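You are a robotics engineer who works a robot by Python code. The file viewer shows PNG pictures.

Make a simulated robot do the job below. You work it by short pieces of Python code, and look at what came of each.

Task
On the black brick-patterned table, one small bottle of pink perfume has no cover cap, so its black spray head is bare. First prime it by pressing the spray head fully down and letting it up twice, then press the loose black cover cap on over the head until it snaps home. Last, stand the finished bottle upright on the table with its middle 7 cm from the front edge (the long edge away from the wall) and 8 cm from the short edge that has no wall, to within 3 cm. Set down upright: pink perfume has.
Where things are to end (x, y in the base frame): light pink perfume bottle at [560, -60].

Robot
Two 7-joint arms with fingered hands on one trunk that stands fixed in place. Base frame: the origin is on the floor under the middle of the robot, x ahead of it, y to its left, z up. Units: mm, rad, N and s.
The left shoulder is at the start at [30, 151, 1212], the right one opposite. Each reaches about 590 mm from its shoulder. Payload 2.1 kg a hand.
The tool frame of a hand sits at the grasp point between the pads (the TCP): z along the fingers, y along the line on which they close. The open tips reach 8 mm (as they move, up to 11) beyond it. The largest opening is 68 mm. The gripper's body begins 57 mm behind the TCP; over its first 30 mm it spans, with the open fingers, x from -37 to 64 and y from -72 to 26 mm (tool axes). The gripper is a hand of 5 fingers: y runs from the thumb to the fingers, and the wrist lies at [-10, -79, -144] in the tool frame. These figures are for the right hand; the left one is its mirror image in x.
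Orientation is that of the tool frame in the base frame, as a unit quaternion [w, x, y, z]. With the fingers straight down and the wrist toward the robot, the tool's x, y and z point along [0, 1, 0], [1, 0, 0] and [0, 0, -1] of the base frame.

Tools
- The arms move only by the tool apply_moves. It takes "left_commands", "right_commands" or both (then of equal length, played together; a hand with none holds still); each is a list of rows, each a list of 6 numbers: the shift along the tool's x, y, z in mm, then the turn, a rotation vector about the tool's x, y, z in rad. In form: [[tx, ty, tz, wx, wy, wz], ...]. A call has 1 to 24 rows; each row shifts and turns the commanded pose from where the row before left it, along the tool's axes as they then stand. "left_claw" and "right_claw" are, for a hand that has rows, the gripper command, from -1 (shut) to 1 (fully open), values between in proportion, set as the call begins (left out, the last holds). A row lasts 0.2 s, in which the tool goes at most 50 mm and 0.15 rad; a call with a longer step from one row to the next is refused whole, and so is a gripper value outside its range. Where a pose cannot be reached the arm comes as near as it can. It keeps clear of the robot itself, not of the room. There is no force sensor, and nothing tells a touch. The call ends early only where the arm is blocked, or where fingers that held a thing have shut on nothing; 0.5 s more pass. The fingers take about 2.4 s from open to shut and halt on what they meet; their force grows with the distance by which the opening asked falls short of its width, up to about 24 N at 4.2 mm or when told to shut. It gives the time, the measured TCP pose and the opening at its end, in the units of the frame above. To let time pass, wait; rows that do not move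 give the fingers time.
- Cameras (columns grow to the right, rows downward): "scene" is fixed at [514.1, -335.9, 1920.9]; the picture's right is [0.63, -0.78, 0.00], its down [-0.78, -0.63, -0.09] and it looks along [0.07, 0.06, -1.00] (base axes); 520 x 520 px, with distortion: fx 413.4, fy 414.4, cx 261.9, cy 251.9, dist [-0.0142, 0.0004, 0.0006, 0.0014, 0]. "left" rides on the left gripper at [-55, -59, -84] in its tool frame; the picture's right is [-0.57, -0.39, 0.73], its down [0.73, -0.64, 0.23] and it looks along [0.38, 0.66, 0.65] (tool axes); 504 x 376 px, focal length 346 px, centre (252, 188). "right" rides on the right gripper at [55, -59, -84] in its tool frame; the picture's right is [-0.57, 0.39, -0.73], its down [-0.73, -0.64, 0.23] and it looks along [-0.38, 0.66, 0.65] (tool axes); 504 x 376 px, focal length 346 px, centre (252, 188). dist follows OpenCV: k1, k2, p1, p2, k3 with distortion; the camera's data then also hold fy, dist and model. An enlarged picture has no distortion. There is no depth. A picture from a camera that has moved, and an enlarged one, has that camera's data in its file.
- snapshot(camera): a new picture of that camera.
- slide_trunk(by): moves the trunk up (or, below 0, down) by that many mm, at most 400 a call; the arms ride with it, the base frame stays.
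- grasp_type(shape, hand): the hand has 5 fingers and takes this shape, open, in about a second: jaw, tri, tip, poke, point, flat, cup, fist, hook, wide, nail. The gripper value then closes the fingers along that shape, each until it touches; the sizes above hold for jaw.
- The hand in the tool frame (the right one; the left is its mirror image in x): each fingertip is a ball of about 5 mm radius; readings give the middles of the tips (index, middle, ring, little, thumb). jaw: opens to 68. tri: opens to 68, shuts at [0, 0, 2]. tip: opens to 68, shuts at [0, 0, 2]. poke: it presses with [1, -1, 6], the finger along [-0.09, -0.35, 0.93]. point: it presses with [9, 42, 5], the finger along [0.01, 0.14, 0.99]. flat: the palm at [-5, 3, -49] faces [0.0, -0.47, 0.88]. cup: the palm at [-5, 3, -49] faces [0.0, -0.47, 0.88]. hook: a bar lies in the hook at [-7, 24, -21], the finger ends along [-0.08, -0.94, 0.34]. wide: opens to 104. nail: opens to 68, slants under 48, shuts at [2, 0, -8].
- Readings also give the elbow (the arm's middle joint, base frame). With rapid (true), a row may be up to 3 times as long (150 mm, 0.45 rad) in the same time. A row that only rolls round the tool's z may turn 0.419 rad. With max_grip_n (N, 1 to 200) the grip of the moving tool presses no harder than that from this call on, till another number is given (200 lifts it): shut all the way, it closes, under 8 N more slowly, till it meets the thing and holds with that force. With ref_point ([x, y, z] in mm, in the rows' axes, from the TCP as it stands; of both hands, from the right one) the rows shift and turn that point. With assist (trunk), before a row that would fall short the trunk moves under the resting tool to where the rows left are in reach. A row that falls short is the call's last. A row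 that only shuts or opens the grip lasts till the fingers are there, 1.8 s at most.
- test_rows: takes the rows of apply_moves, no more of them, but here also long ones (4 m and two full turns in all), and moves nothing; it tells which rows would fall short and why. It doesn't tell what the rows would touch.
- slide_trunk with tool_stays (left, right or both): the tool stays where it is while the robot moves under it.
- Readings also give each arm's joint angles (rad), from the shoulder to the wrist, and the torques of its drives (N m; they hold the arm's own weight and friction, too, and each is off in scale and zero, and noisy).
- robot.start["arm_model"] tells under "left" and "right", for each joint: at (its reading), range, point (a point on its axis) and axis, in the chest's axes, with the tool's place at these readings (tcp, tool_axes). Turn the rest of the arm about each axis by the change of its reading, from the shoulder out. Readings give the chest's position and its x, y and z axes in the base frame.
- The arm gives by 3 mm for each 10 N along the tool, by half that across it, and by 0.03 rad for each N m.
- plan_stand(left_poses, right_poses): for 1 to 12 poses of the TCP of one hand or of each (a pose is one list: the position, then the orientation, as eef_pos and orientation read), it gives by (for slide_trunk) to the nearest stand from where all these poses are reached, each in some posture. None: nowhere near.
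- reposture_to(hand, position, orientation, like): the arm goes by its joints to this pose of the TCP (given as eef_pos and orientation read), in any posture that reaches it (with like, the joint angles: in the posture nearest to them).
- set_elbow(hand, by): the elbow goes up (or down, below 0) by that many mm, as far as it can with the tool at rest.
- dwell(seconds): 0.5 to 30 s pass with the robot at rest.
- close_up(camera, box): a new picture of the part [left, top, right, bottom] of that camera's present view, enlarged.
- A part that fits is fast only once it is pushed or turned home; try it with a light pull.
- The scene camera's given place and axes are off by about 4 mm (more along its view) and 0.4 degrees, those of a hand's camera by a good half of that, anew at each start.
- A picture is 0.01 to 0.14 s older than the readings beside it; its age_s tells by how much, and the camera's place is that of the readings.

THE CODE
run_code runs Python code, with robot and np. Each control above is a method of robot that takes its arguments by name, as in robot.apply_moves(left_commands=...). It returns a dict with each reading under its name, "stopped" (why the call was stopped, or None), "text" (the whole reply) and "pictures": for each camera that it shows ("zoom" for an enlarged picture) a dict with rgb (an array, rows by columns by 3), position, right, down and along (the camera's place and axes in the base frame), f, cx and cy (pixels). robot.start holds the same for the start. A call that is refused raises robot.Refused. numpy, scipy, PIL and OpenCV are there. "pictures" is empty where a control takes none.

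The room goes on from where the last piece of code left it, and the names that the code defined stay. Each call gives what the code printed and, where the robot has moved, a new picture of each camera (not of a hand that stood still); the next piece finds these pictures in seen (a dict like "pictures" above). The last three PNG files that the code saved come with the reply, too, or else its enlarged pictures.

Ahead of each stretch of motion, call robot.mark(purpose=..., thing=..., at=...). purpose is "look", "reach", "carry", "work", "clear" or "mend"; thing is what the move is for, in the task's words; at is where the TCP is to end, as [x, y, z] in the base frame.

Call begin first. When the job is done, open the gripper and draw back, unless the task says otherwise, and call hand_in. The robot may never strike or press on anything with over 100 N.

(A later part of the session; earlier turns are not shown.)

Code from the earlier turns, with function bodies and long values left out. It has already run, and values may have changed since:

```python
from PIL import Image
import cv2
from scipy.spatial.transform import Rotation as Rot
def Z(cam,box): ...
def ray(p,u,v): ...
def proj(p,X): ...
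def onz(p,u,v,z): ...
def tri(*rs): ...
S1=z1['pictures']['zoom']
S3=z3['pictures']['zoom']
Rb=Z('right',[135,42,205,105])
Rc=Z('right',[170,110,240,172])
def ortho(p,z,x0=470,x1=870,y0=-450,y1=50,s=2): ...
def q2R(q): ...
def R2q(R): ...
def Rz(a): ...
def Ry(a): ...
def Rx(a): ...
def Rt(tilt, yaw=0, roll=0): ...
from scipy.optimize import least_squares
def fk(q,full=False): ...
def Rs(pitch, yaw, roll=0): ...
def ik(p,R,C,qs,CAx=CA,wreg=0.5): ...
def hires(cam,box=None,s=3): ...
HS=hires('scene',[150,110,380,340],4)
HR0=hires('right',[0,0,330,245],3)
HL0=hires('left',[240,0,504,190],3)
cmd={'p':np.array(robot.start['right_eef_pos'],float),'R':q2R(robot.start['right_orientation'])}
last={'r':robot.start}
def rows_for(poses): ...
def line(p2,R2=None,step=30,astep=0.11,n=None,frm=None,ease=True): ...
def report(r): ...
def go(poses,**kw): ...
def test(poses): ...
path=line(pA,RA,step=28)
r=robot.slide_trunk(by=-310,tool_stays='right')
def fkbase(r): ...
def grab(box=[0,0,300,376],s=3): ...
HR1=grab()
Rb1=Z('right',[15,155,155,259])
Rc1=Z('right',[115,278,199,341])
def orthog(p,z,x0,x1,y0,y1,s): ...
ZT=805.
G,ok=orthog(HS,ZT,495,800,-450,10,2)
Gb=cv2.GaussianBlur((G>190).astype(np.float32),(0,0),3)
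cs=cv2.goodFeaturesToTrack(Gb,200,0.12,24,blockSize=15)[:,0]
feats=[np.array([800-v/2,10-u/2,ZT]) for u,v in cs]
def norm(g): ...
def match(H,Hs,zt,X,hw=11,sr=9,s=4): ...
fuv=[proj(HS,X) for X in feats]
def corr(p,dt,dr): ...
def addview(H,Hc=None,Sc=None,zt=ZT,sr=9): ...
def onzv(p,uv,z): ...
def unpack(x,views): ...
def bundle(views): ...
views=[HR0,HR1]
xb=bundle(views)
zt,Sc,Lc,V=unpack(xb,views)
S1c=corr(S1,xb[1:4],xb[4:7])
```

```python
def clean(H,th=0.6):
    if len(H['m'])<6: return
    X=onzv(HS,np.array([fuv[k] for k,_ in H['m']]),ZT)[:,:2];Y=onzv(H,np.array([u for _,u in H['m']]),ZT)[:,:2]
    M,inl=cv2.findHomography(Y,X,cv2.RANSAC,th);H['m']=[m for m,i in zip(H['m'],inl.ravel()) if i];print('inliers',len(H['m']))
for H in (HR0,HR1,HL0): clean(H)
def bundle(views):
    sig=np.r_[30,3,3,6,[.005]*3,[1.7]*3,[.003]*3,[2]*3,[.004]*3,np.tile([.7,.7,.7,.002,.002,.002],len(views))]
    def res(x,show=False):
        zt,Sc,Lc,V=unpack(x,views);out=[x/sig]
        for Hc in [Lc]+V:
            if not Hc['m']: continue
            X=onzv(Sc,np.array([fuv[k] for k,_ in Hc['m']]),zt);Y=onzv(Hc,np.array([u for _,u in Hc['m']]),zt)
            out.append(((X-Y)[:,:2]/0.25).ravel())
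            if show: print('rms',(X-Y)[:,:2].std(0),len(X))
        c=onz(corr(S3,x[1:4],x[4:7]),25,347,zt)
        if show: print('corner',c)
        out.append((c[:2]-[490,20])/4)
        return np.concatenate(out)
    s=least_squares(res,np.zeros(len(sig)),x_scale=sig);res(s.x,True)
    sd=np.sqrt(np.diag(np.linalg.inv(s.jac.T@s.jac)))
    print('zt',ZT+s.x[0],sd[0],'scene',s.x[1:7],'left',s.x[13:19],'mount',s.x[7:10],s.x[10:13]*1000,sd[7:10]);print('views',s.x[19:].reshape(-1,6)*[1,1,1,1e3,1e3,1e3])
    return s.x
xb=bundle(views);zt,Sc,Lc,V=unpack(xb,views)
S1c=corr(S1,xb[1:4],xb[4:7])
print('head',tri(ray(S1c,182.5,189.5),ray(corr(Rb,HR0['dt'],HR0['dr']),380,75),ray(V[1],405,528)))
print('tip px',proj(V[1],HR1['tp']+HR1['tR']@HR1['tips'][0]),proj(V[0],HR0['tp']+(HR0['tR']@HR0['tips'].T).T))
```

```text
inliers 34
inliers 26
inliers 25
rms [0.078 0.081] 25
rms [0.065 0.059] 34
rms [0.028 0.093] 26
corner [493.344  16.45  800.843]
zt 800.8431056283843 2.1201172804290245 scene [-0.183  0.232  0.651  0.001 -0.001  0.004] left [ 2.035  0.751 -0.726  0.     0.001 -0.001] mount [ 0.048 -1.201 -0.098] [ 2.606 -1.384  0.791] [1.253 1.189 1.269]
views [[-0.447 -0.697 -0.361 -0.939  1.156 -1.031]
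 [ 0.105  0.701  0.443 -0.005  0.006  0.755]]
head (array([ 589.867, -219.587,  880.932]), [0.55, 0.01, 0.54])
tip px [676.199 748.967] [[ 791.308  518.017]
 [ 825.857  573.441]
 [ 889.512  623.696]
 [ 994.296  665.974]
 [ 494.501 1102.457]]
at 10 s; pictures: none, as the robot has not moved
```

```python
def rings(img,p,c,prof,col=(0,255,0),R=np.eye(3)):
    th=np.linspace(0,2*np.pi,73)
    for r,h in prof:
        P=np.array(c)+np.stack([r*np.cos(th),r*np.sin(th),np.full_like(th,h)],1)@R.T
        uv=proj(p,P)-0.5
        cv2.polylines(img,[np.round(uv*16).astype(np.int32)],True,col,1,cv2.LINE_AA,4)
    return img
def up(p,k=2,gam=0.6):
    q=dict(p);q.pop('g',None);q['rgb']=(255*(cv2.resize(p['rgb'],None,fx=k,fy=k,interpolation=cv2.INTER_CUBIC)/255.)**gam).astype(np.uint8)
    for a in('f','cx','cy'):q[a]=p[a]*k
    return q
def cz(z,H): return corr(z,H['dt'],H['dr'])
B=np.array([589.7,-219.6,zt]);Cp=np.array([580.5,-308.3,zt])
bprof=[(13.5,0),(13.5,48),(9.5,53),(9.5,70),(6.2,70),(6.2,80)]
cprof=[(13,0),(13,33),(9,37)]
ims=[]
for z,H in ((Rb,HR0),(Rb1,HR1)):
    u=up(cz(z,H));ims.append(rings(u['rgb'],u,B,bprof))
Image.fromarray(np.vstack(ims)).save('a.png');ims=[]
for z,H in ((Rc,HR0),(Rc1,HR1)):
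    u=up(cz(z,H));ims.append(rings(u['rgb'],u,Cp,cprof))
Image.fromarray(np.vstack(ims)).save('b.png')
u=up(S1c,3,0.8);rings(u['rgb'],u,B,bprof);rings(u['rgb'],u,Cp,cprof);Image.fromarray(u['rgb'][450:1200,400:1150]).save('c.png')
```

```text
at 10 s; pictures: a.png, b.png, c.png
```

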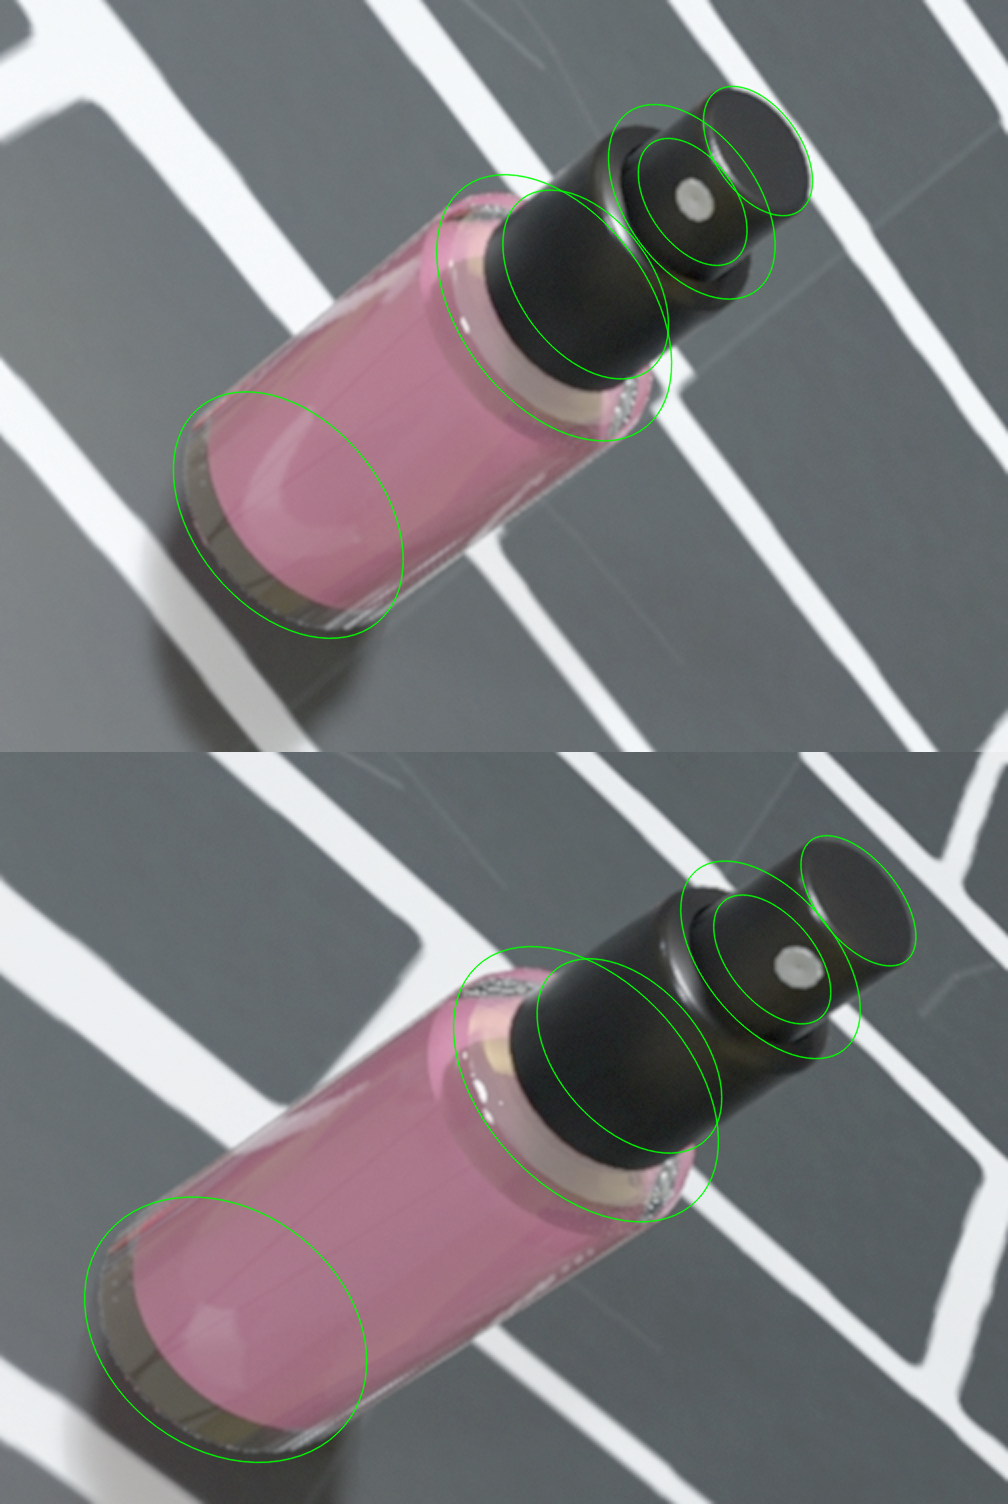

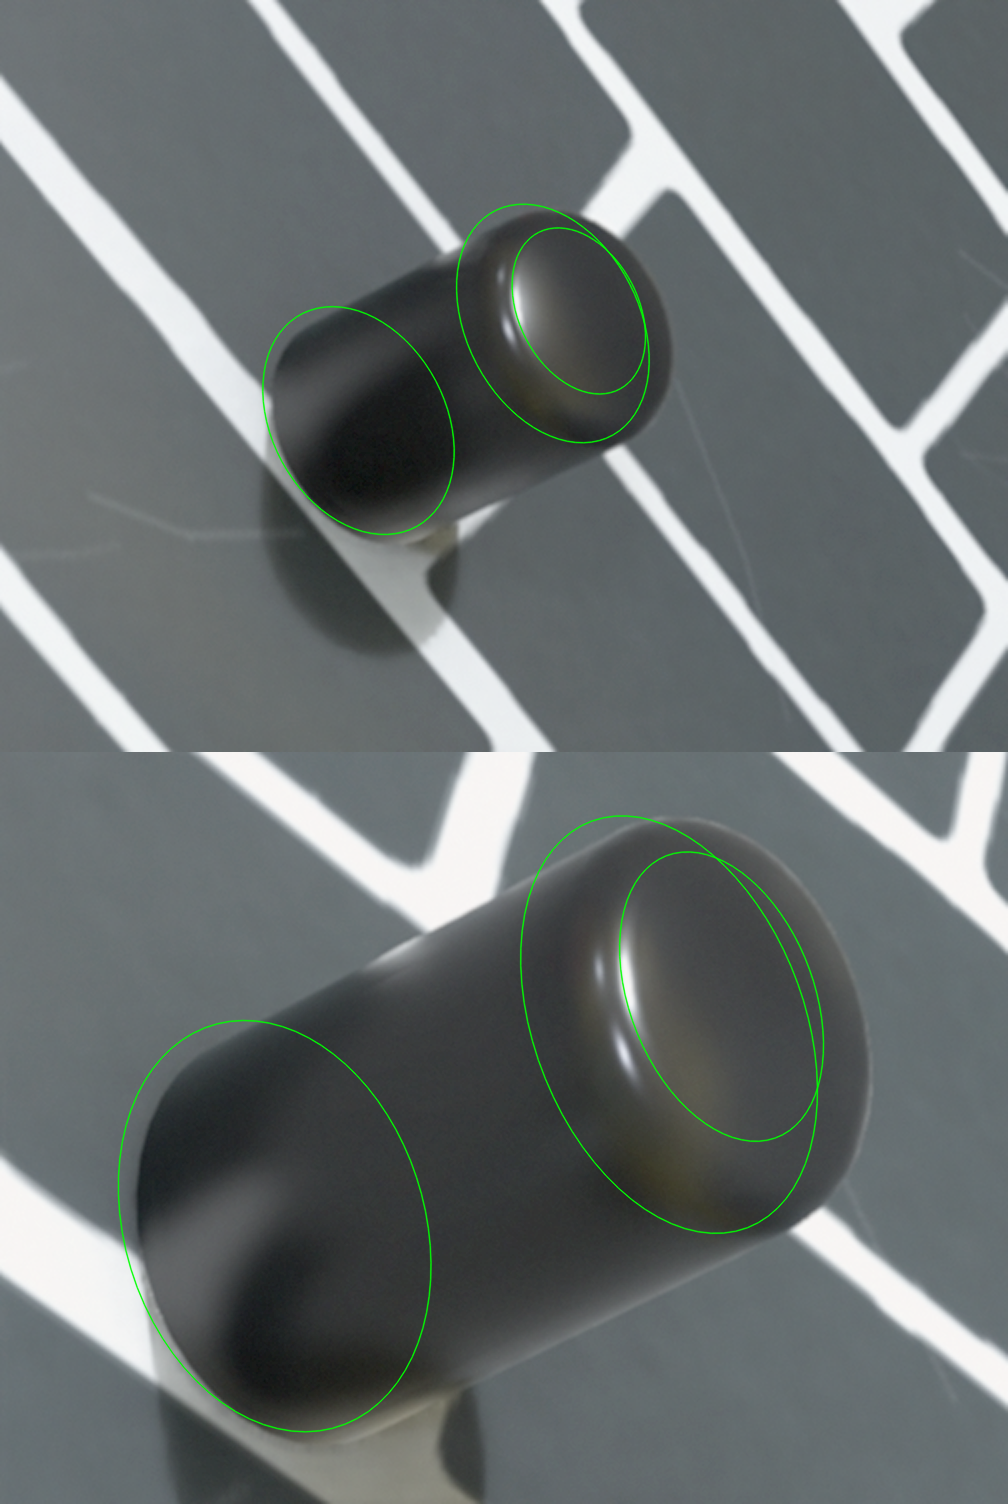

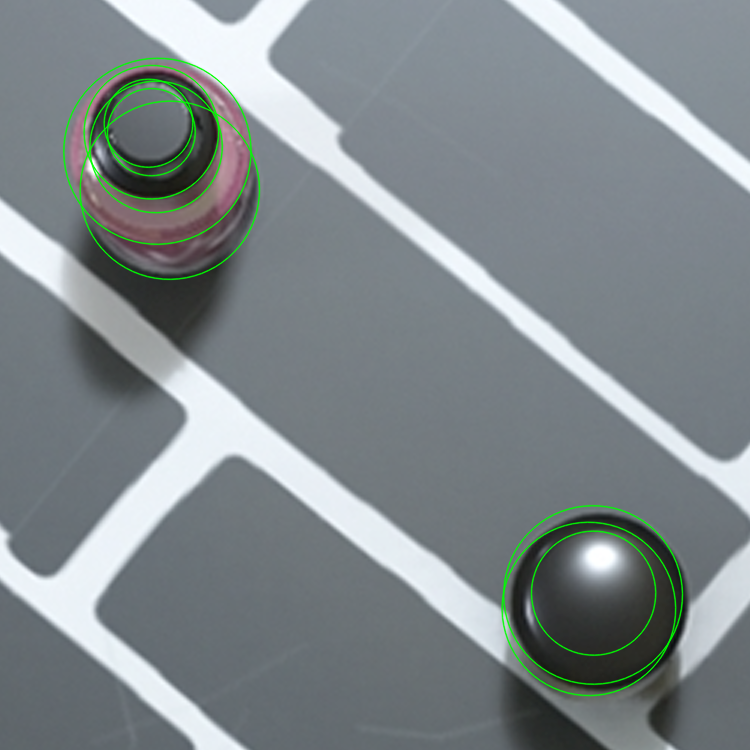

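```python
cmd['p']=HR1['position']-HR1['tR']@np.array([54.6,-58.6,-83.6]);print(cmd['p'])
tipc=np.array([0.9,0.2,2.4])
RP=Rt(26,-4)
pT=B+[0,0,80+5]-RP@tipc   # TCP at first touch
print(pT)
path=line(pT+[0,0,9],RP,step=18)
robot.mark(purpose='reach',thing='spray head of the pink perfume bottle',at=[float(v) for v in pT+[0,0,9]])
go(path)
HR2=grab();Rb2=Z('right',[120,200,288,326])
```

```text
[ 496.173 -235.167  946.335]
[ 588.408 -220.412  887.913]
t 11.7 stopped None pos [ 589.4 -220.6  896.3] err [ 0.992 -0.188 -0.613] roterr [-0.002  0.004 -0.002] w 0.1
  tips [[0.9, 0.2, 2.4], [-6.3, -3.0, -31.0], [-17.3, -4.5, -36.4], [-23.8, -5.6, -41.0], [4.3, -2.7, -26.9]]
  q [1.642, 0.403, -0.487, 0.911, 0.492, -1.119, 0.173] tau [5.31, 0.45, 1.32, 1.34, -0.13, 0.26, 0.03] elbow [274.7, -228.6, 891.0] chest [52.8, -0.8, 901.4]
cam in tool [ 54.075 -57.991 -83.454] [-0.377  0.664  0.646] [-0.567  0.386 -0.728]
at 12 s; pictures: scene, right, 132_zoom.png, 133_zoom.png, 134_zoom.png
```

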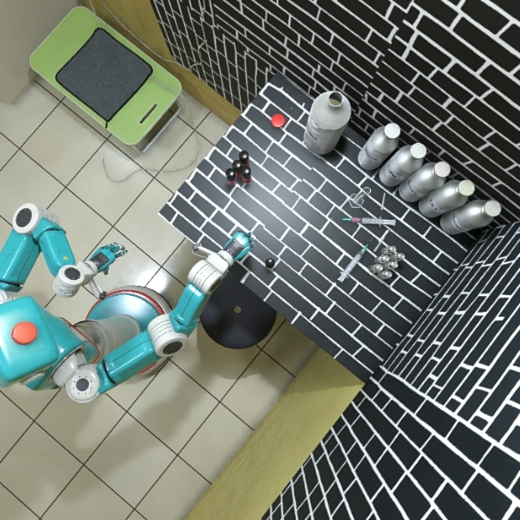

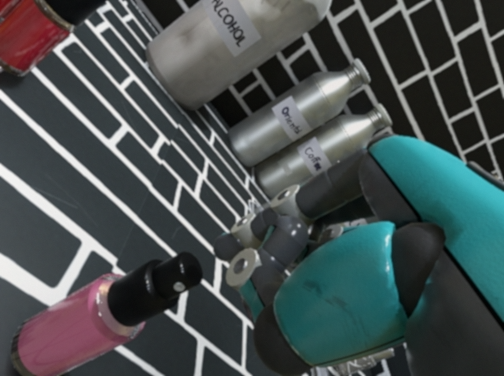

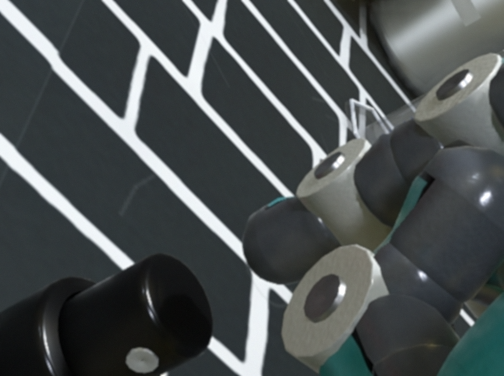

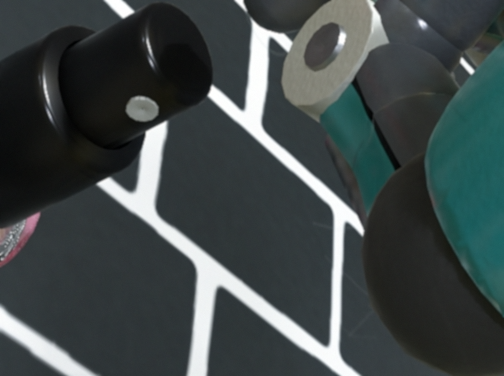

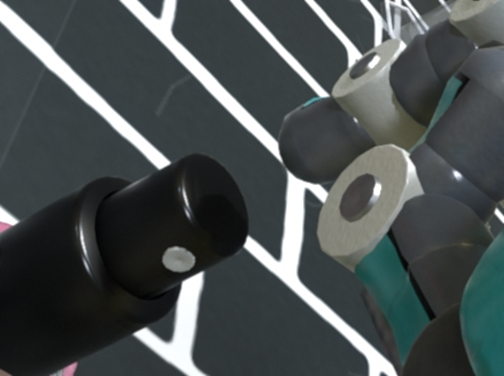

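```python
def newview(H):
    global xb,zt,Sc,Lc,V,S1c,B,Cp
    Hc=corr(H,H['tR']@xb[7:10],H['tR']@xb[10:13]);addview(H,Hc,Sc,zt,sr=9);clean(H)
    views.append(H);xb=bundle(views);zt,Sc,Lc,V=unpack(xb,views);S1c=corr(S1,xb[1:4],xb[4:7])
    B=onz(Sc,*Buv,zt);Cp=onz(Sc,*Cuv,zt);print('B',B,'Cp',Cp)
Buv=proj(Sc,B);Cuv=proj(Sc,[580.8,-309.6,zt])
newview(HR2)
bprof=[(13.2,1),(13.2,45),(9.4,50.5),(9.4,66.5),(6.2,67),(6.2,79.5)]
u=up(cz(Rb2,HR2));rings(u['rgb'],u,B,bprof)
def ball(img,p,X,r=5,col=(255,0,0)):
    c=proj(p,X)-0.5;rr=r*p['f']/((X-p['position'])@p['along'])
    cv2.circle(img,(int(c[0]*16),int(c[1]*16)),int(rr*16),col,1,cv2.LINE_AA,4)
def tcp_of(H): return H['position']-H['tR']@np.array([54.6,-58.6,-83.6])
T=tcp_of(HR2)+xb[-6:-3]+HR2['tR']@tipc;print('tip',T,T-B)
ball(u['rgb'],u,T);ball(u['rgb'],u,np.r_[B[:2],T[2]],col=(0,0,255))
Image.fromarray(u['rgb']).save('a.png')
```

```text
matches 15
inliers 14
rms [0.078 0.081] 25
rms [0.065 0.059] 34
rms [0.028 0.093] 26
rms [0.055 0.097] 14
corner [493.46   16.504 800.649]
zt 800.6494449484081 1.8210343897381656 scene [-0.165  0.226  1.24   0.    -0.001  0.004] left [ 1.989  0.773 -0.681  0.     0.001 -0.001] mount [ 0.013 -1.284 -0.117] [ 2.939 -1.585  0.675] [1.237 1.155 1.251]
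views [[-0.418 -0.729 -0.337 -0.777  0.822 -1.203]
 [ 0.23   0.685  0.422  0.187 -0.312  0.681]
 [-0.153  0.044 -0.016 -0.481  0.822  0.163]]
B [ 589.796 -219.68   800.649] Cp [ 580.883 -309.742  800.649]
tip [ 591.105 -220.318  894.342] [ 1.308 -0.638 93.693]
at 12 s; pictures: a.png
```

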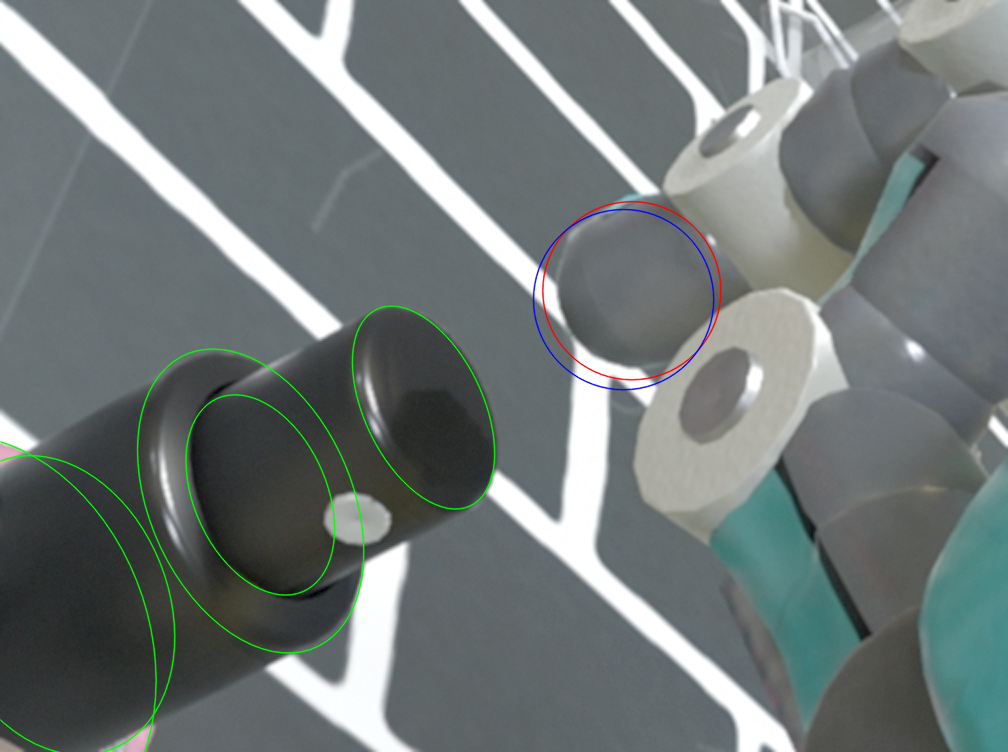

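```python
pT=cmd['p']+[-1.3,0.5,-9.3]
robot.mark(purpose='work',thing='spray head: first press',at=[float(v) for v in pT+[0,0,-9]])
go([(pT+[0,0,d],RP) for d in (4,0,-3,-6,-8,-9)])
def pose_of(z):
    z['tp']=np.array(last['r']['right_eef_pos']);z['tR']=q2R(last['r']['right_orientation']);z['tips']=np.array(last['r']['right_fingertips']);return z
def mc(z): return corr(z,z['tR']@xb[7:10],z['tR']@xb[10:13])
def look(box,prof=bprof,name='a.png',extra=None):
    z=pose_of(Z('right',box));u=up(mc(z));rings(u['rgb'],u,B,prof)
    if extra: extra(u)
    Image.fromarray(u['rgb']).save(name);print('tcp by cam',tcp_of(z),tcp_of(z)-cmd['p']);return z
zp1=look([140,185,308,311],bprof+[(6.2,74.5)])
```

```text
t 13.4 stopped None pos [ 585.6 -218.7  881.7] err [-1.508  1.212  3.087] roterr [-0.001 -0.006 -0.   ] w 0.1
  tips [[1.2, 1.2, 3.9], [-6.3, -3.0, -31.0], [-17.3, -4.5, -36.4], [-23.8, -5.6, -41.0], [4.3, -2.7, -26.9]]
  q [1.564, 0.424, -0.48, 0.995, 0.48, -1.107, 0.208] tau [1.53, 0.39, 0.16, -0.55, -0.02, -0.7, -0.01] elbow [271.8, -228.6, 874.8] chest [52.5, -0.3, 901.8]
tcp by cam [ 587.371 -219.384  880.944] [0.263 0.528 2.331]
at 13 s; pictures: scene, right, a.png
```

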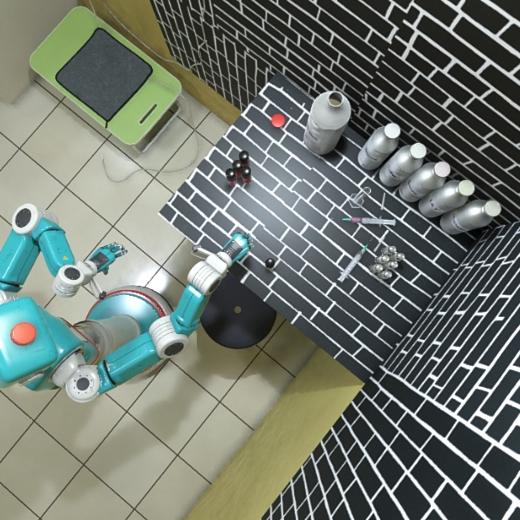

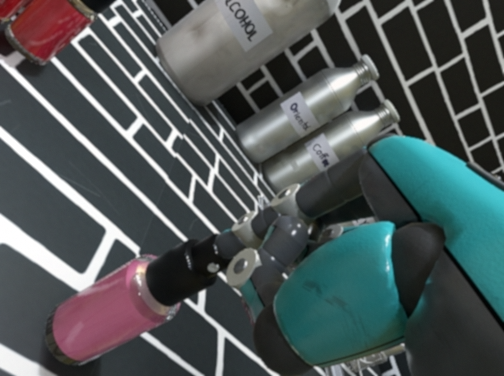

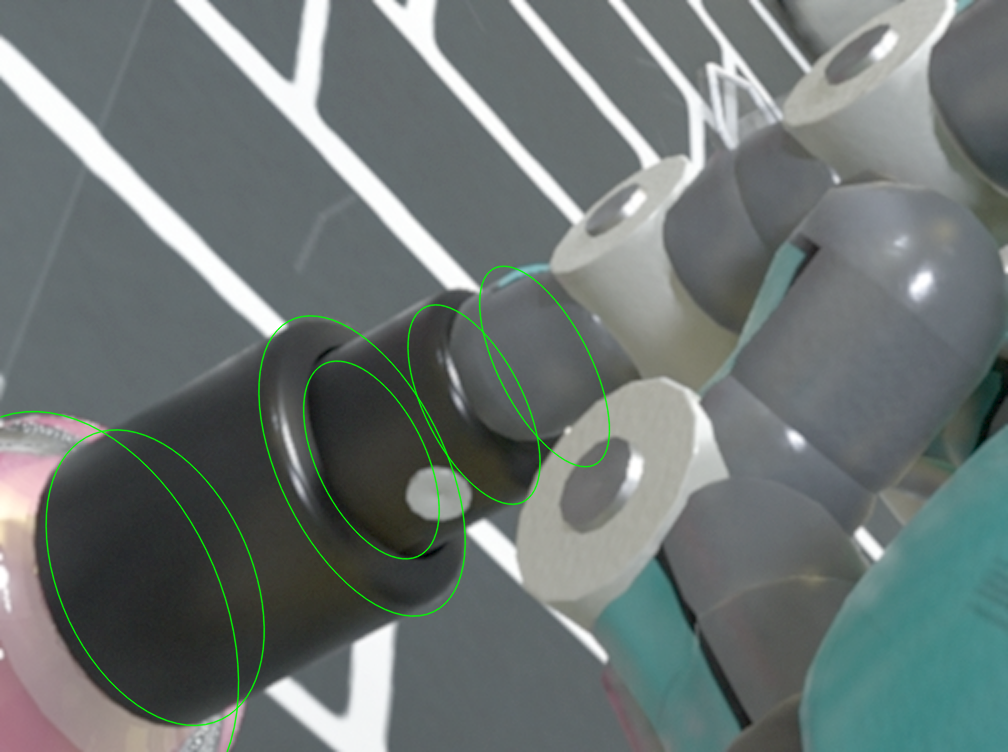

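```python
robot.mark(purpose='work',thing='spray head: first press',at=[float(v) for v in pT+[0,0,-13]])
go([(pT+[0,0,d],RP) for d in (-11,-13)])
zp2=look([140,185,308,311],bprof+[(6.2,74.5)])
```

```text
t 14.3 stopped None pos [ 585.3 -218.   880.5] err [-1.808  1.912  5.887] roterr [-0.002 -0.01  -0.003] w 0.1
  tips [[1.0, 2.9, 3.5], [-6.3, -3.0, -31.0], [-17.3, -4.5, -36.4], [-23.8, -5.6, -41.0], [4.3, -2.7, -26.9]]
  q [1.555, 0.422, -0.48, 0.997, 0.475, -1.096, 0.211] tau [0.22, -0.7, -0.83, -1.85, 0.12, -1.24, -0.12] elbow [272.3, -229.6, 874.3] chest [50.4, 0.4, 901.6]
tcp by cam [ 586.586 -217.487  880.148] [-0.523  2.425  5.536]
at 14 s; pictures: scene, a.png
```

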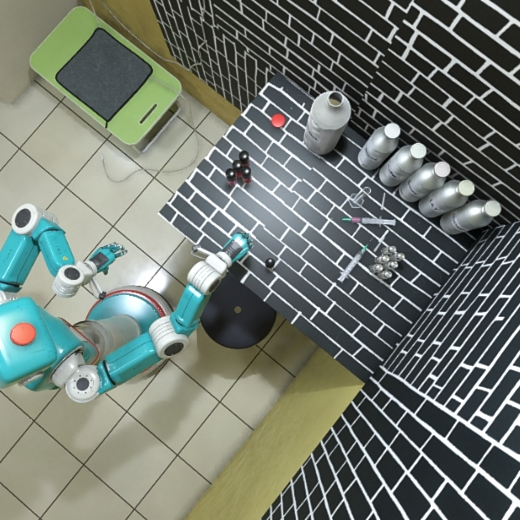

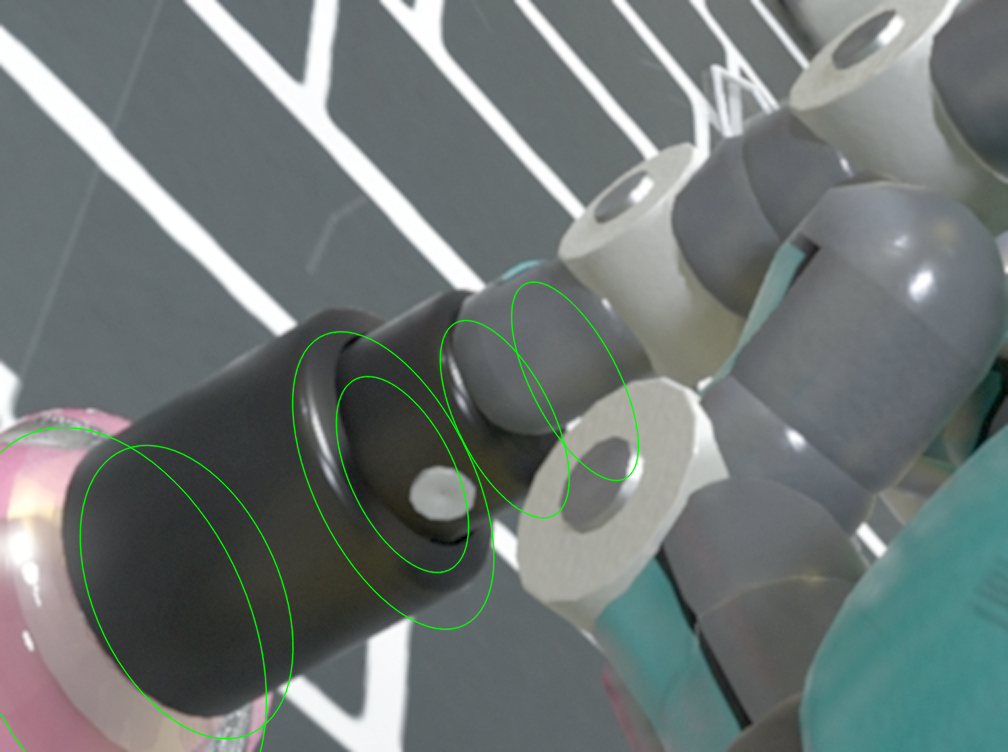

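```python
robot.mark(purpose='work',thing='spray head: first press',at=[float(v) for v in pT+[-0.5,-0.8,-17]])
go([(pT+[-0.25,-0.4,-15],RP),(pT+[-0.5,-0.8,-17],RP)])
zp3=look([140,185,308,311],bprof+[(6.2,74.5)])
zz=look([30,200,264,375],bprof,name='b.png')
```

```text
t 15.1 stopped None pos [ 583.7 -217.7  878.4] err [-2.908  3.012  7.787] roterr [-0.002 -0.015 -0.   ] w 0.1
  tips [[1.0, 2.9, 3.5], [-6.3, -3.0, -31.0], [-17.3, -4.5, -36.4], [-23.8, -5.6, -41.0], [4.3, -2.7, -26.9]]
  q [1.545, 0.429, -0.476, 1.007, 0.476, -1.091, 0.215] tau [-2.75, -0.41, -1.78, -3.43, 0.12, -2.14, -0.21] elbow [270.4, -230.8, 873.2] chest [48.6, 1.8, 902.2]
tcp by cam [ 586.301 -218.302  879.227] [-0.307  2.41   8.614]
tcp by cam [ 586.301 -218.302  879.227] [-0.307  2.41   8.614]
at 15 s; pictures: scene, a.png, b.png
```

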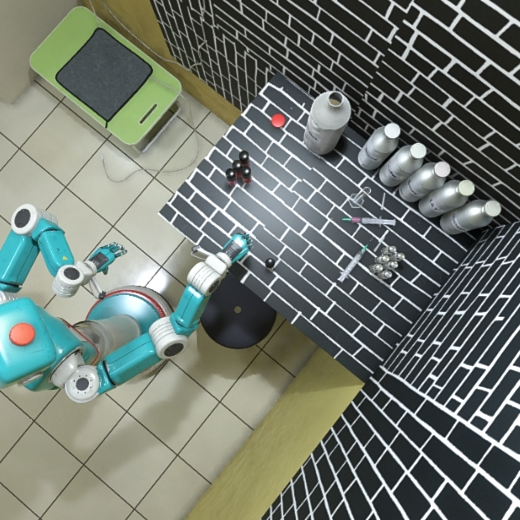

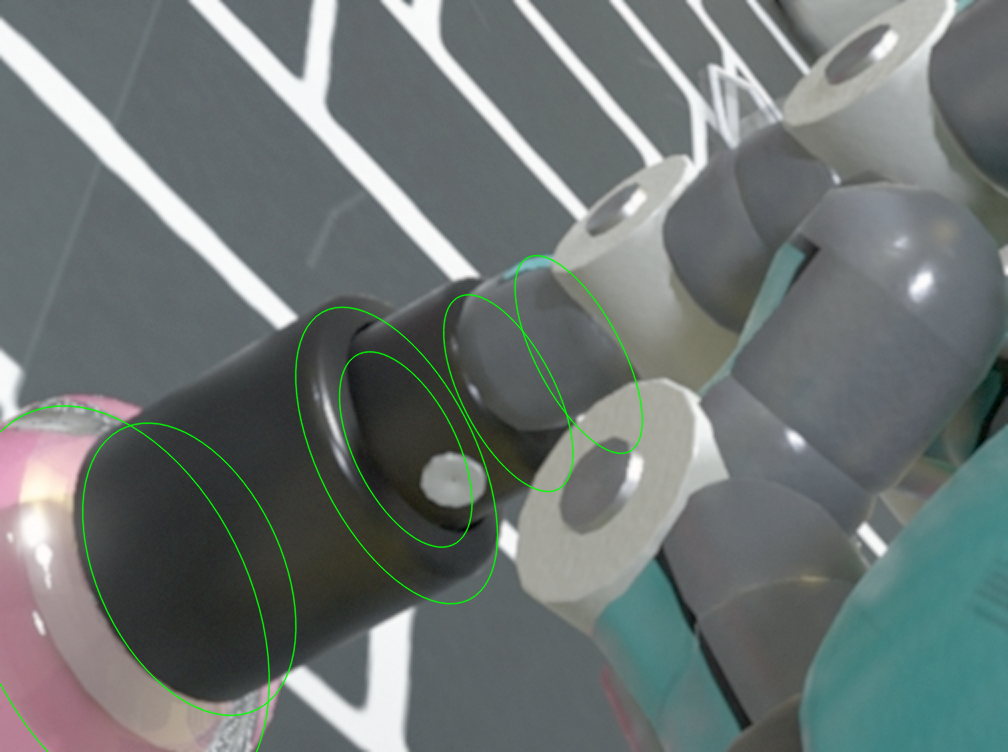

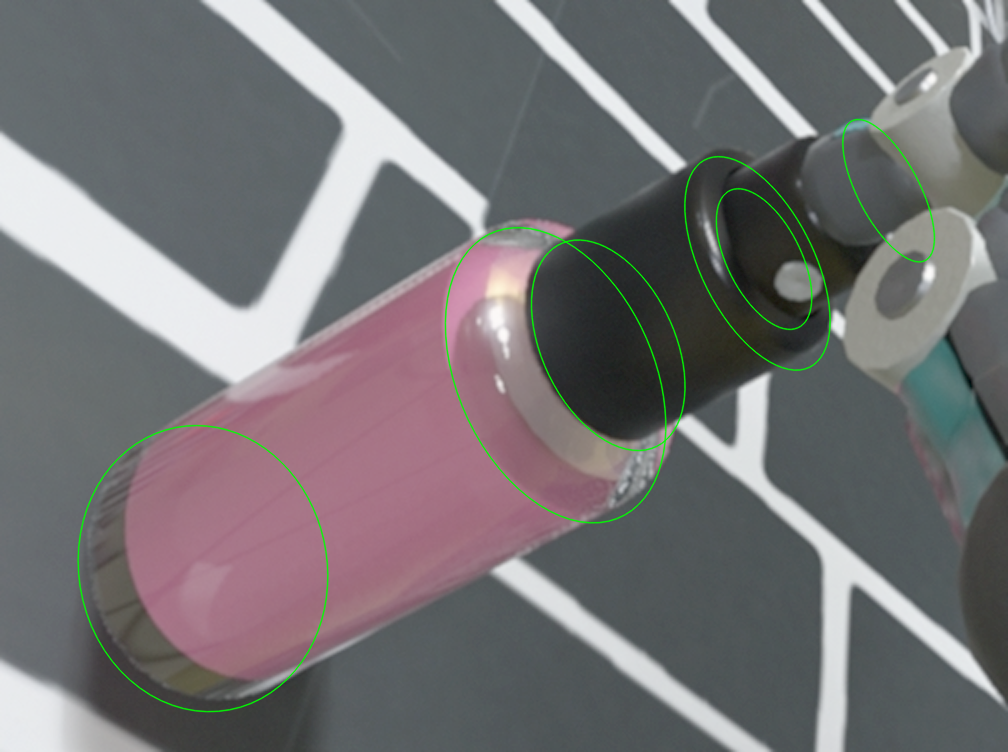

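```python
robot.mark(purpose='work',thing='spray head: let it up',at=[float(v) for v in pT+[0,0,3]])
go([(pT+[-0.2,-0.3,-11],RP),(pT+[0,0,-5],RP),(pT+[0,0,0],RP),(pT+[0,0,3],RP)])
zu=look([140,185,308,311],bprof,name='a.png')
robot.mark(purpose='work',thing='spray head: second press',at=[float(v) for v in pT+[-0.5,-0.8,-16.5]])
go([(pT+[0,0,0],RP),(pT+[0,0,-4],RP),(pT+[0,0,-8],RP),(pT+[-.1,-.2,-12],RP),(pT+[-.3,-.5,-15],RP),(pT+[-0.5,-0.8,-16.5],RP)])
zp4=look([140,185,308,311],bprof+[(6.2,74.5)],name='b.png')
```

```text
t 16.4 stopped None pos [ 586.4 -218.4  889.2] err [-0.708  1.512 -1.413] roterr [-0.002 -0.001 -0.005] w 0.1
  tips [[3.3, -3.8, 0.9], [-6.3, -3.0, -31.0], [-17.3, -4.5, -36.4], [-23.8, -5.6, -41.0], [4.3, -2.7, -26.9]]
  q [1.6, 0.415, -0.478, 0.97, 0.482, -1.126, 0.195] tau [5.24, 0.5, 1.29, 1.28, -0.16, 0.23, 0.04] elbow [270.8, -230.8, 883.1] chest [54.2, 0.5, 901.2]
tcp by cam [ 588.082 -219.575  890.879] [0.973 0.336 0.266]
t 17.9 stopped None pos [ 585.  -218.2  878.1] err [-1.608  2.512  6.987] roterr [-0.003 -0.013 -0.002] w 0.1
  tips [[0.3, 2.9, 2.6], [-6.3, -3.0, -31.0], [-17.3, -4.5, -36.4], [-23.8, -5.6, -41.0], [4.3, -2.7, -26.9]]
  q [1.543, 0.428, -0.473, 1.009, 0.475, -1.096, 0.211] tau [-2.05, -0.11, -1.34, -3.07, 0.02, -1.91, -0.2] elbow [268.7, -230.3, 871.3] chest [49.4, 1.7, 901.9]
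tcp by cam [ 586.216 -218.392  878.438] [-0.392  2.32   7.325]
at 18 s; pictures: scene, a.png, b.png
```

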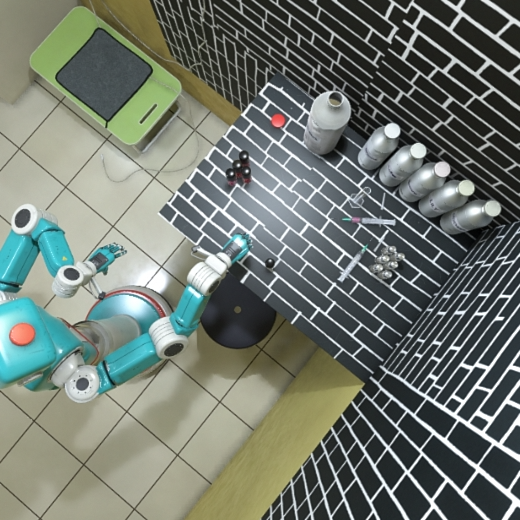

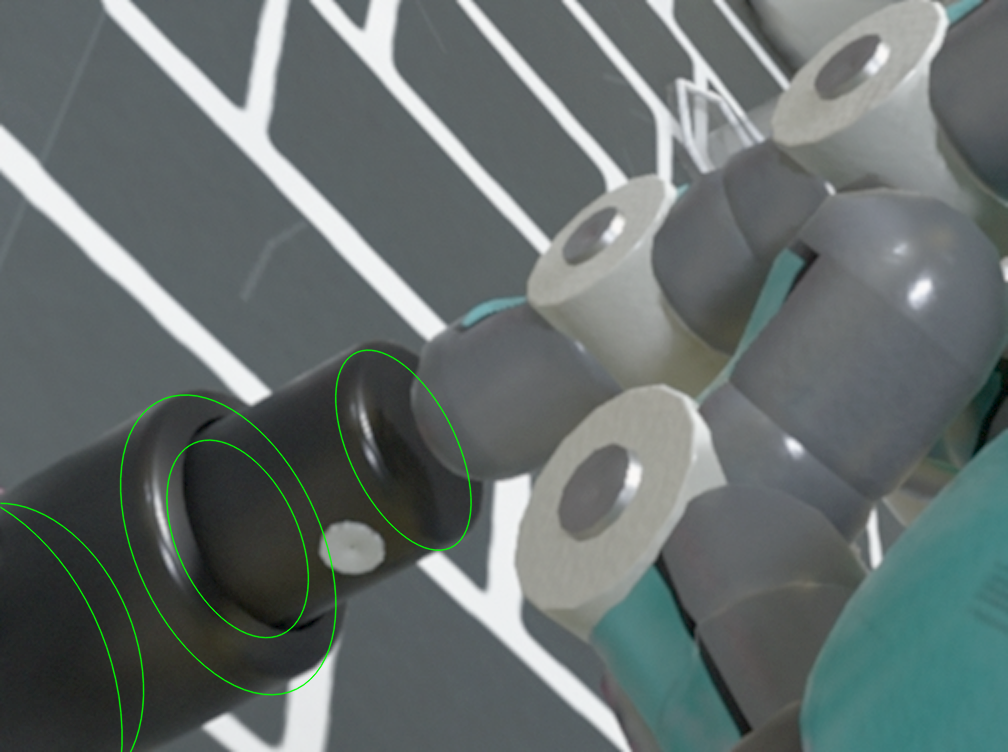

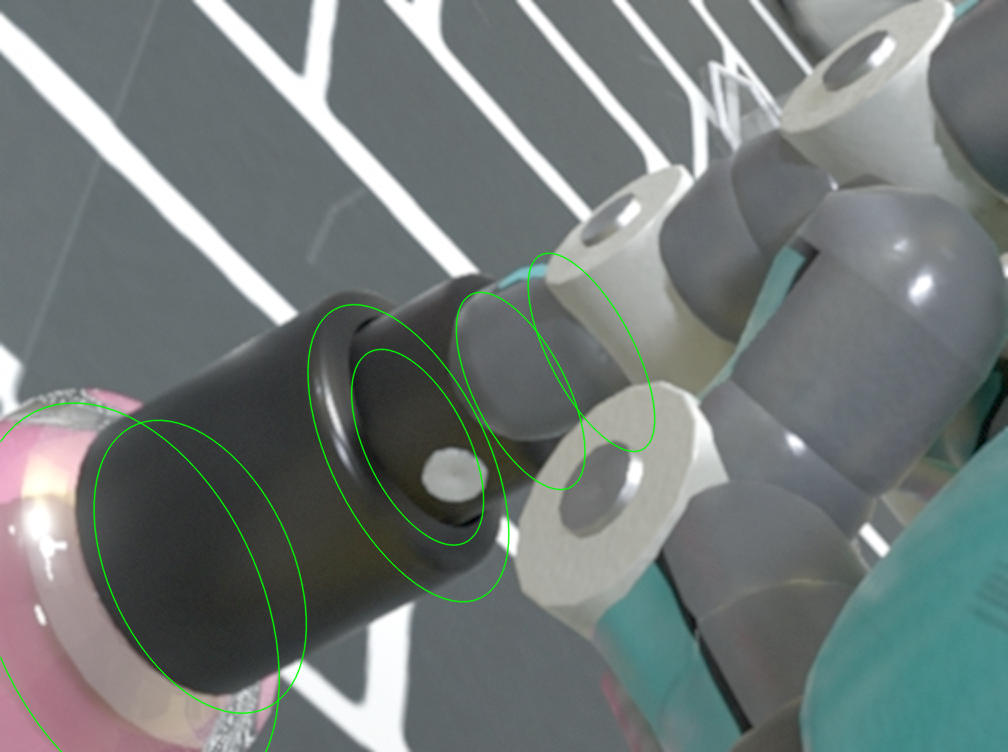

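```python
pU=pT+[-6,-8,28]
robot.mark(purpose='clear',thing='spray head: let it up',at=[float(v) for v in pU])
go([(pT+[-0.2,-0.3,-11],RP),(pT+[0,0,-5],RP),(pT+[0,0,2],RP),(pT+[0,0,12],RP),(pT+[-2,-3,22],RP),(pU,RP)])
HR3=grab();zu2=look([40,180,264,348],bprof,name='a.png')
RG=Rs(37,20)
pG=Cp+[0,0,28.5]
pPre=pG-RG[:,2]*45
robot.mark(purpose='reach',thing='black cover cap',at=[float(v) for v in pPre])
report(robot.grasp_type(shape='tri',hand='right'))
path=line(pPre,RG,astep=0.115)
tips=np.array(last['r']['right_fingertips'])
for p,R in path:
    T=p+tips@R.T
    d=np.sqrt(np.maximum(np.linalg.norm(T[:,:2]-B[:2],axis=1)-13,0)**2+np.maximum(T[:,2]-881,0)**2)-5
    print(p,d.min().round(1),T[:,2].min().round(1))
test(path)
```

```text
t 19.3 stopped None pos [ 579.5 -228.   913.8] err [-1.608 -0.088 -1.813] roterr [-0.001 -0.    -0.002] w 0.1
  tips [[2.0, -1.3, 2.3], [-6.3, -3.0, -31.0], [-17.3, -4.5, -36.4], [-23.8, -5.6, -41.0], [4.3, -2.7, -26.9]]
  q [1.672, 0.421, -0.464, 0.944, 0.501, -1.178, 0.155] tau [5.8, 0.32, 1.28, 1.05, -0.1, 0.25, -0.01] elbow [272.3, -230.7, 898.5] chest [52.7, -2.0, 902.4]
cam in tool [ 55.976 -55.776 -84.578] [-0.376  0.665  0.646] [-0.566  0.387 -0.728]
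tcp by cam [ 581.702 -226.776  915.915] [0.593 1.136 0.303]
t 20.2 stopped None pos [ 581.  -226.1  915. ] err [-0.108  1.812 -0.613] roterr [-0.001 -0.    -0.002] w 63.4
  tips [[5.4, 37.6, 2.2], [-6.3, 35.7, 4.1], [-17.3, -4.5, -36.4], [-25.0, -6.7, -41.1], [-0.2, -37.4, 1.9]]
  q [1.672, 0.422, -0.463, 0.944, 0.503, -1.18, 0.155] tau [5.54, 0.02, 1.15, 1.07, -0.15, 0.27, 0.04] elbow [272.3, -230.7, 898.5] chest [52.8, -2.0, 902.4]
[ 579.357 -232.76   912.554] 28.4 894.3
[ 577.016 -239.241  908.465] 29.3 890.1
[ 574.203 -247.03   903.551] 31.3 885.4
[ 571.035 -255.8    898.018] 34.4 880.5
[ 567.632 -265.223  892.073] 38.1 875.7
[ 564.11  -274.973  885.922] 42.1 871.2
[ 560.589 -284.723  879.771] 46.5 867.2
[ 557.185 -294.146  873.826] 51.1 863.6
[ 554.017 -302.916  868.293] 55.8 860.6
[ 551.204 -310.705  863.379] 60.4 858.2
[ 548.863 -317.186  859.29 ] 64.6 853.4
[ 547.112 -322.034  856.231] 67.9 848.7
every row is in reach
right fingertips at the last pose, as now bent (base frame): [[564.0, -356.0, 858.0], [558.0, -356.0, 849.0], [508.0, -331.0, 864.0], [500.0, -332.0, 860.0], [536.0, -286.0, 854.0]]
at 20 s; pictures: scene, right, a.png
```

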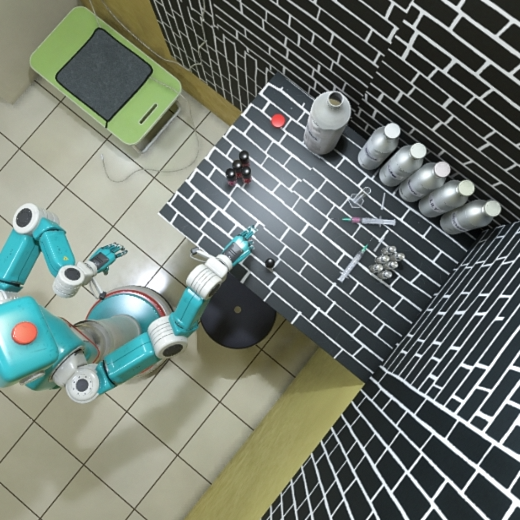

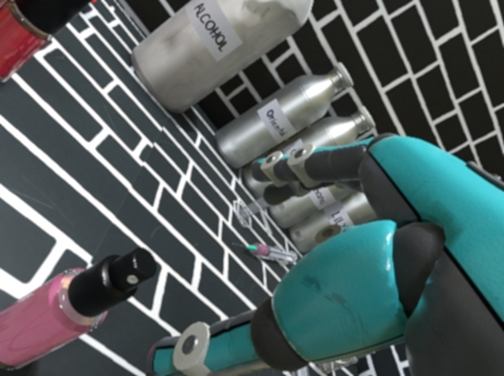

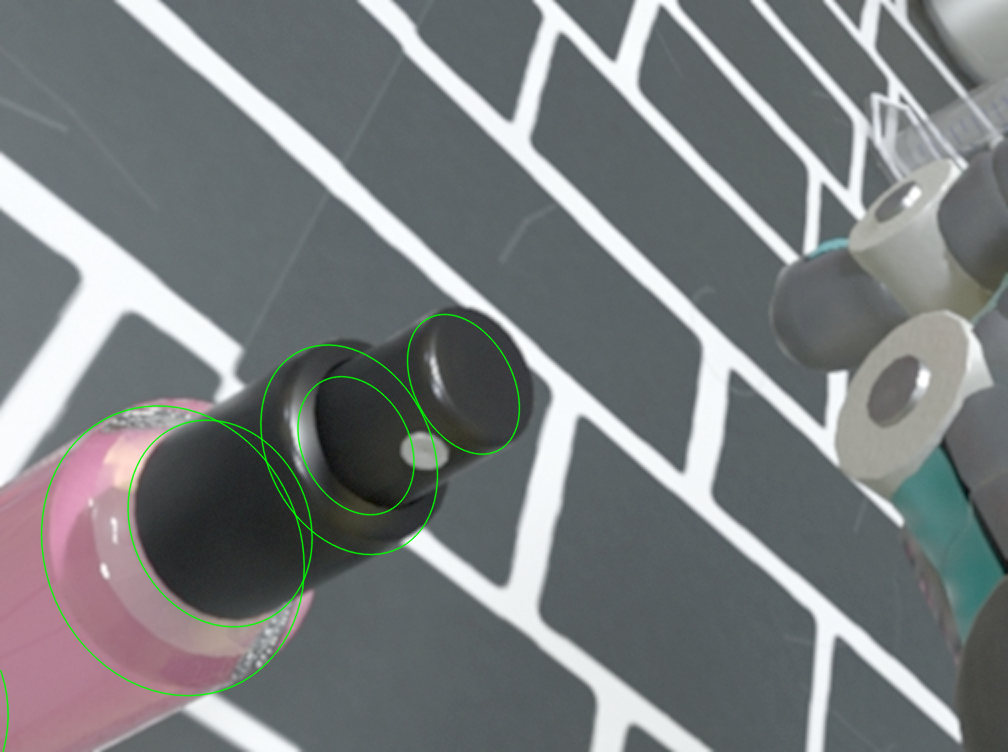

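```python
go(path,right_claw=0.45)
HR4=grab();Rc4=Z('right',[100,140,324,308])
S4=Z('scene',[215,205,301,291])
newview(HR3);newview(HR4)
cprof=[(12.9,0.3),(12.9,37),(10,40.3)]
u=up(cz(Rc4,HR4));rings(u['rgb'],u,Cp,cprof)
for t in HR4['tips'][[0,1,4]]: ball(u['rgb'],u,tcp_of(HR4)+xb[-6:-3]+HR4['tR']@t)
Image.fromarray(u['rgb']).save('a.png')
u=up(corr(S4,xb[1:4],xb[4:7]),3,0.8);rings(u['rgb'],u,B,[(6.2,79.5),(13.2,1)]);rings(u['rgb'],u,Cp,cprof[1:2]);Image.fromarray(u['rgb'][450:1300,400:1250]).save('c.png')
im=HR4['rgb'].copy();rings(im,V[-1],B,bprof);Image.fromarray(im).save('b.png')
```

```text
t 23.1 stopped None pos [ 546.8 -322.8  856.2] err [-0.312 -0.766 -0.031] roterr [ 0.005  0.002 -0.003] w 50.7
  tips [[6.2, 28.5, 3.1], [-5.7, 28.5, 3.1], [-17.5, -4.4, -35.7], [-24.5, -4.8, -40.5], [0.2, -30.0, 1.8]]
  q [1.208, 0.513, -0.033, 1.319, 0.162, -1.281, 1.36] tau [4.32, 1.63, 0.96, 1.42, -0.12, 0.19, -0.01] elbow [243.9, -256.9, 815.3] chest [52.4, -2.2, 902.8]
cam in tool [ 54.358 -57.568 -82.058] [-0.375  0.664  0.646] [-0.566  0.387 -0.727]
matches 16
inliers 16
rms [0.078 0.081] 25
rms [0.065 0.06 ] 34
rms [0.029 0.093] 26
rms [0.055 0.098] 14
rms [0.075 0.052] 16
corner [493.217  16.297 801.196]
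zt 801.1958623271424 1.7622243957248958 scene [-0.364  0.368  0.846  0.    -0.001  0.004] left [ 1.938  0.653 -0.505  0.     0.001 -0.001] mount [ 0.062 -1.432 -0.256] [ 3.205 -1.673  1.005] [1.232 1.141 1.247]
views [[-0.333 -0.751 -0.237 -0.725  0.538 -0.95 ]
 [ 0.249  0.593  0.702  0.039 -0.632  0.934]
 [-0.192 -0.037  0.291 -0.723  0.476  0.305]
 [-0.04   0.208 -0.703  0.513  1.06  -0.792]]
B [ 589.459 -219.691  801.196] Cp [ 580.549 -309.677  801.196]
matches 18
inliers 18
rms [0.078 0.081] 25
rms [0.066 0.06 ] 34
rms [0.027 0.092] 26
rms [0.054 0.097] 14
rms [0.076 0.053] 16
rms [0.038 0.039] 18
corner [493.545  16.323 800.759]
zt 800.7585744135164 1.1372635576225996 scene [-0.496  0.164  1.562  0.    -0.001  0.003] left [ 1.982  0.735 -0.554  0.     0.001 -0.002] mount [ 0.005 -1.458 -0.164] [ 3.485 -2.08   1.865] [0.614 0.712 1.027]
views [[-0.384 -0.72  -0.23  -0.353  0.25  -0.815]
 [ 0.335  0.58   0.604  0.025 -0.837  1.135]
 [-0.007 -0.091  0.165 -0.708  0.345  0.47 ]
 [ 0.139  0.159 -0.812  0.502  0.924 -0.638]
 [-0.407  0.085  0.321  0.963  1.197  0.124]]
B [ 589.716 -219.962  800.759] Cp [ 580.733 -310.034  800.759]
at 23 s; pictures: scene, right, a.png, c.png, b.png
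```

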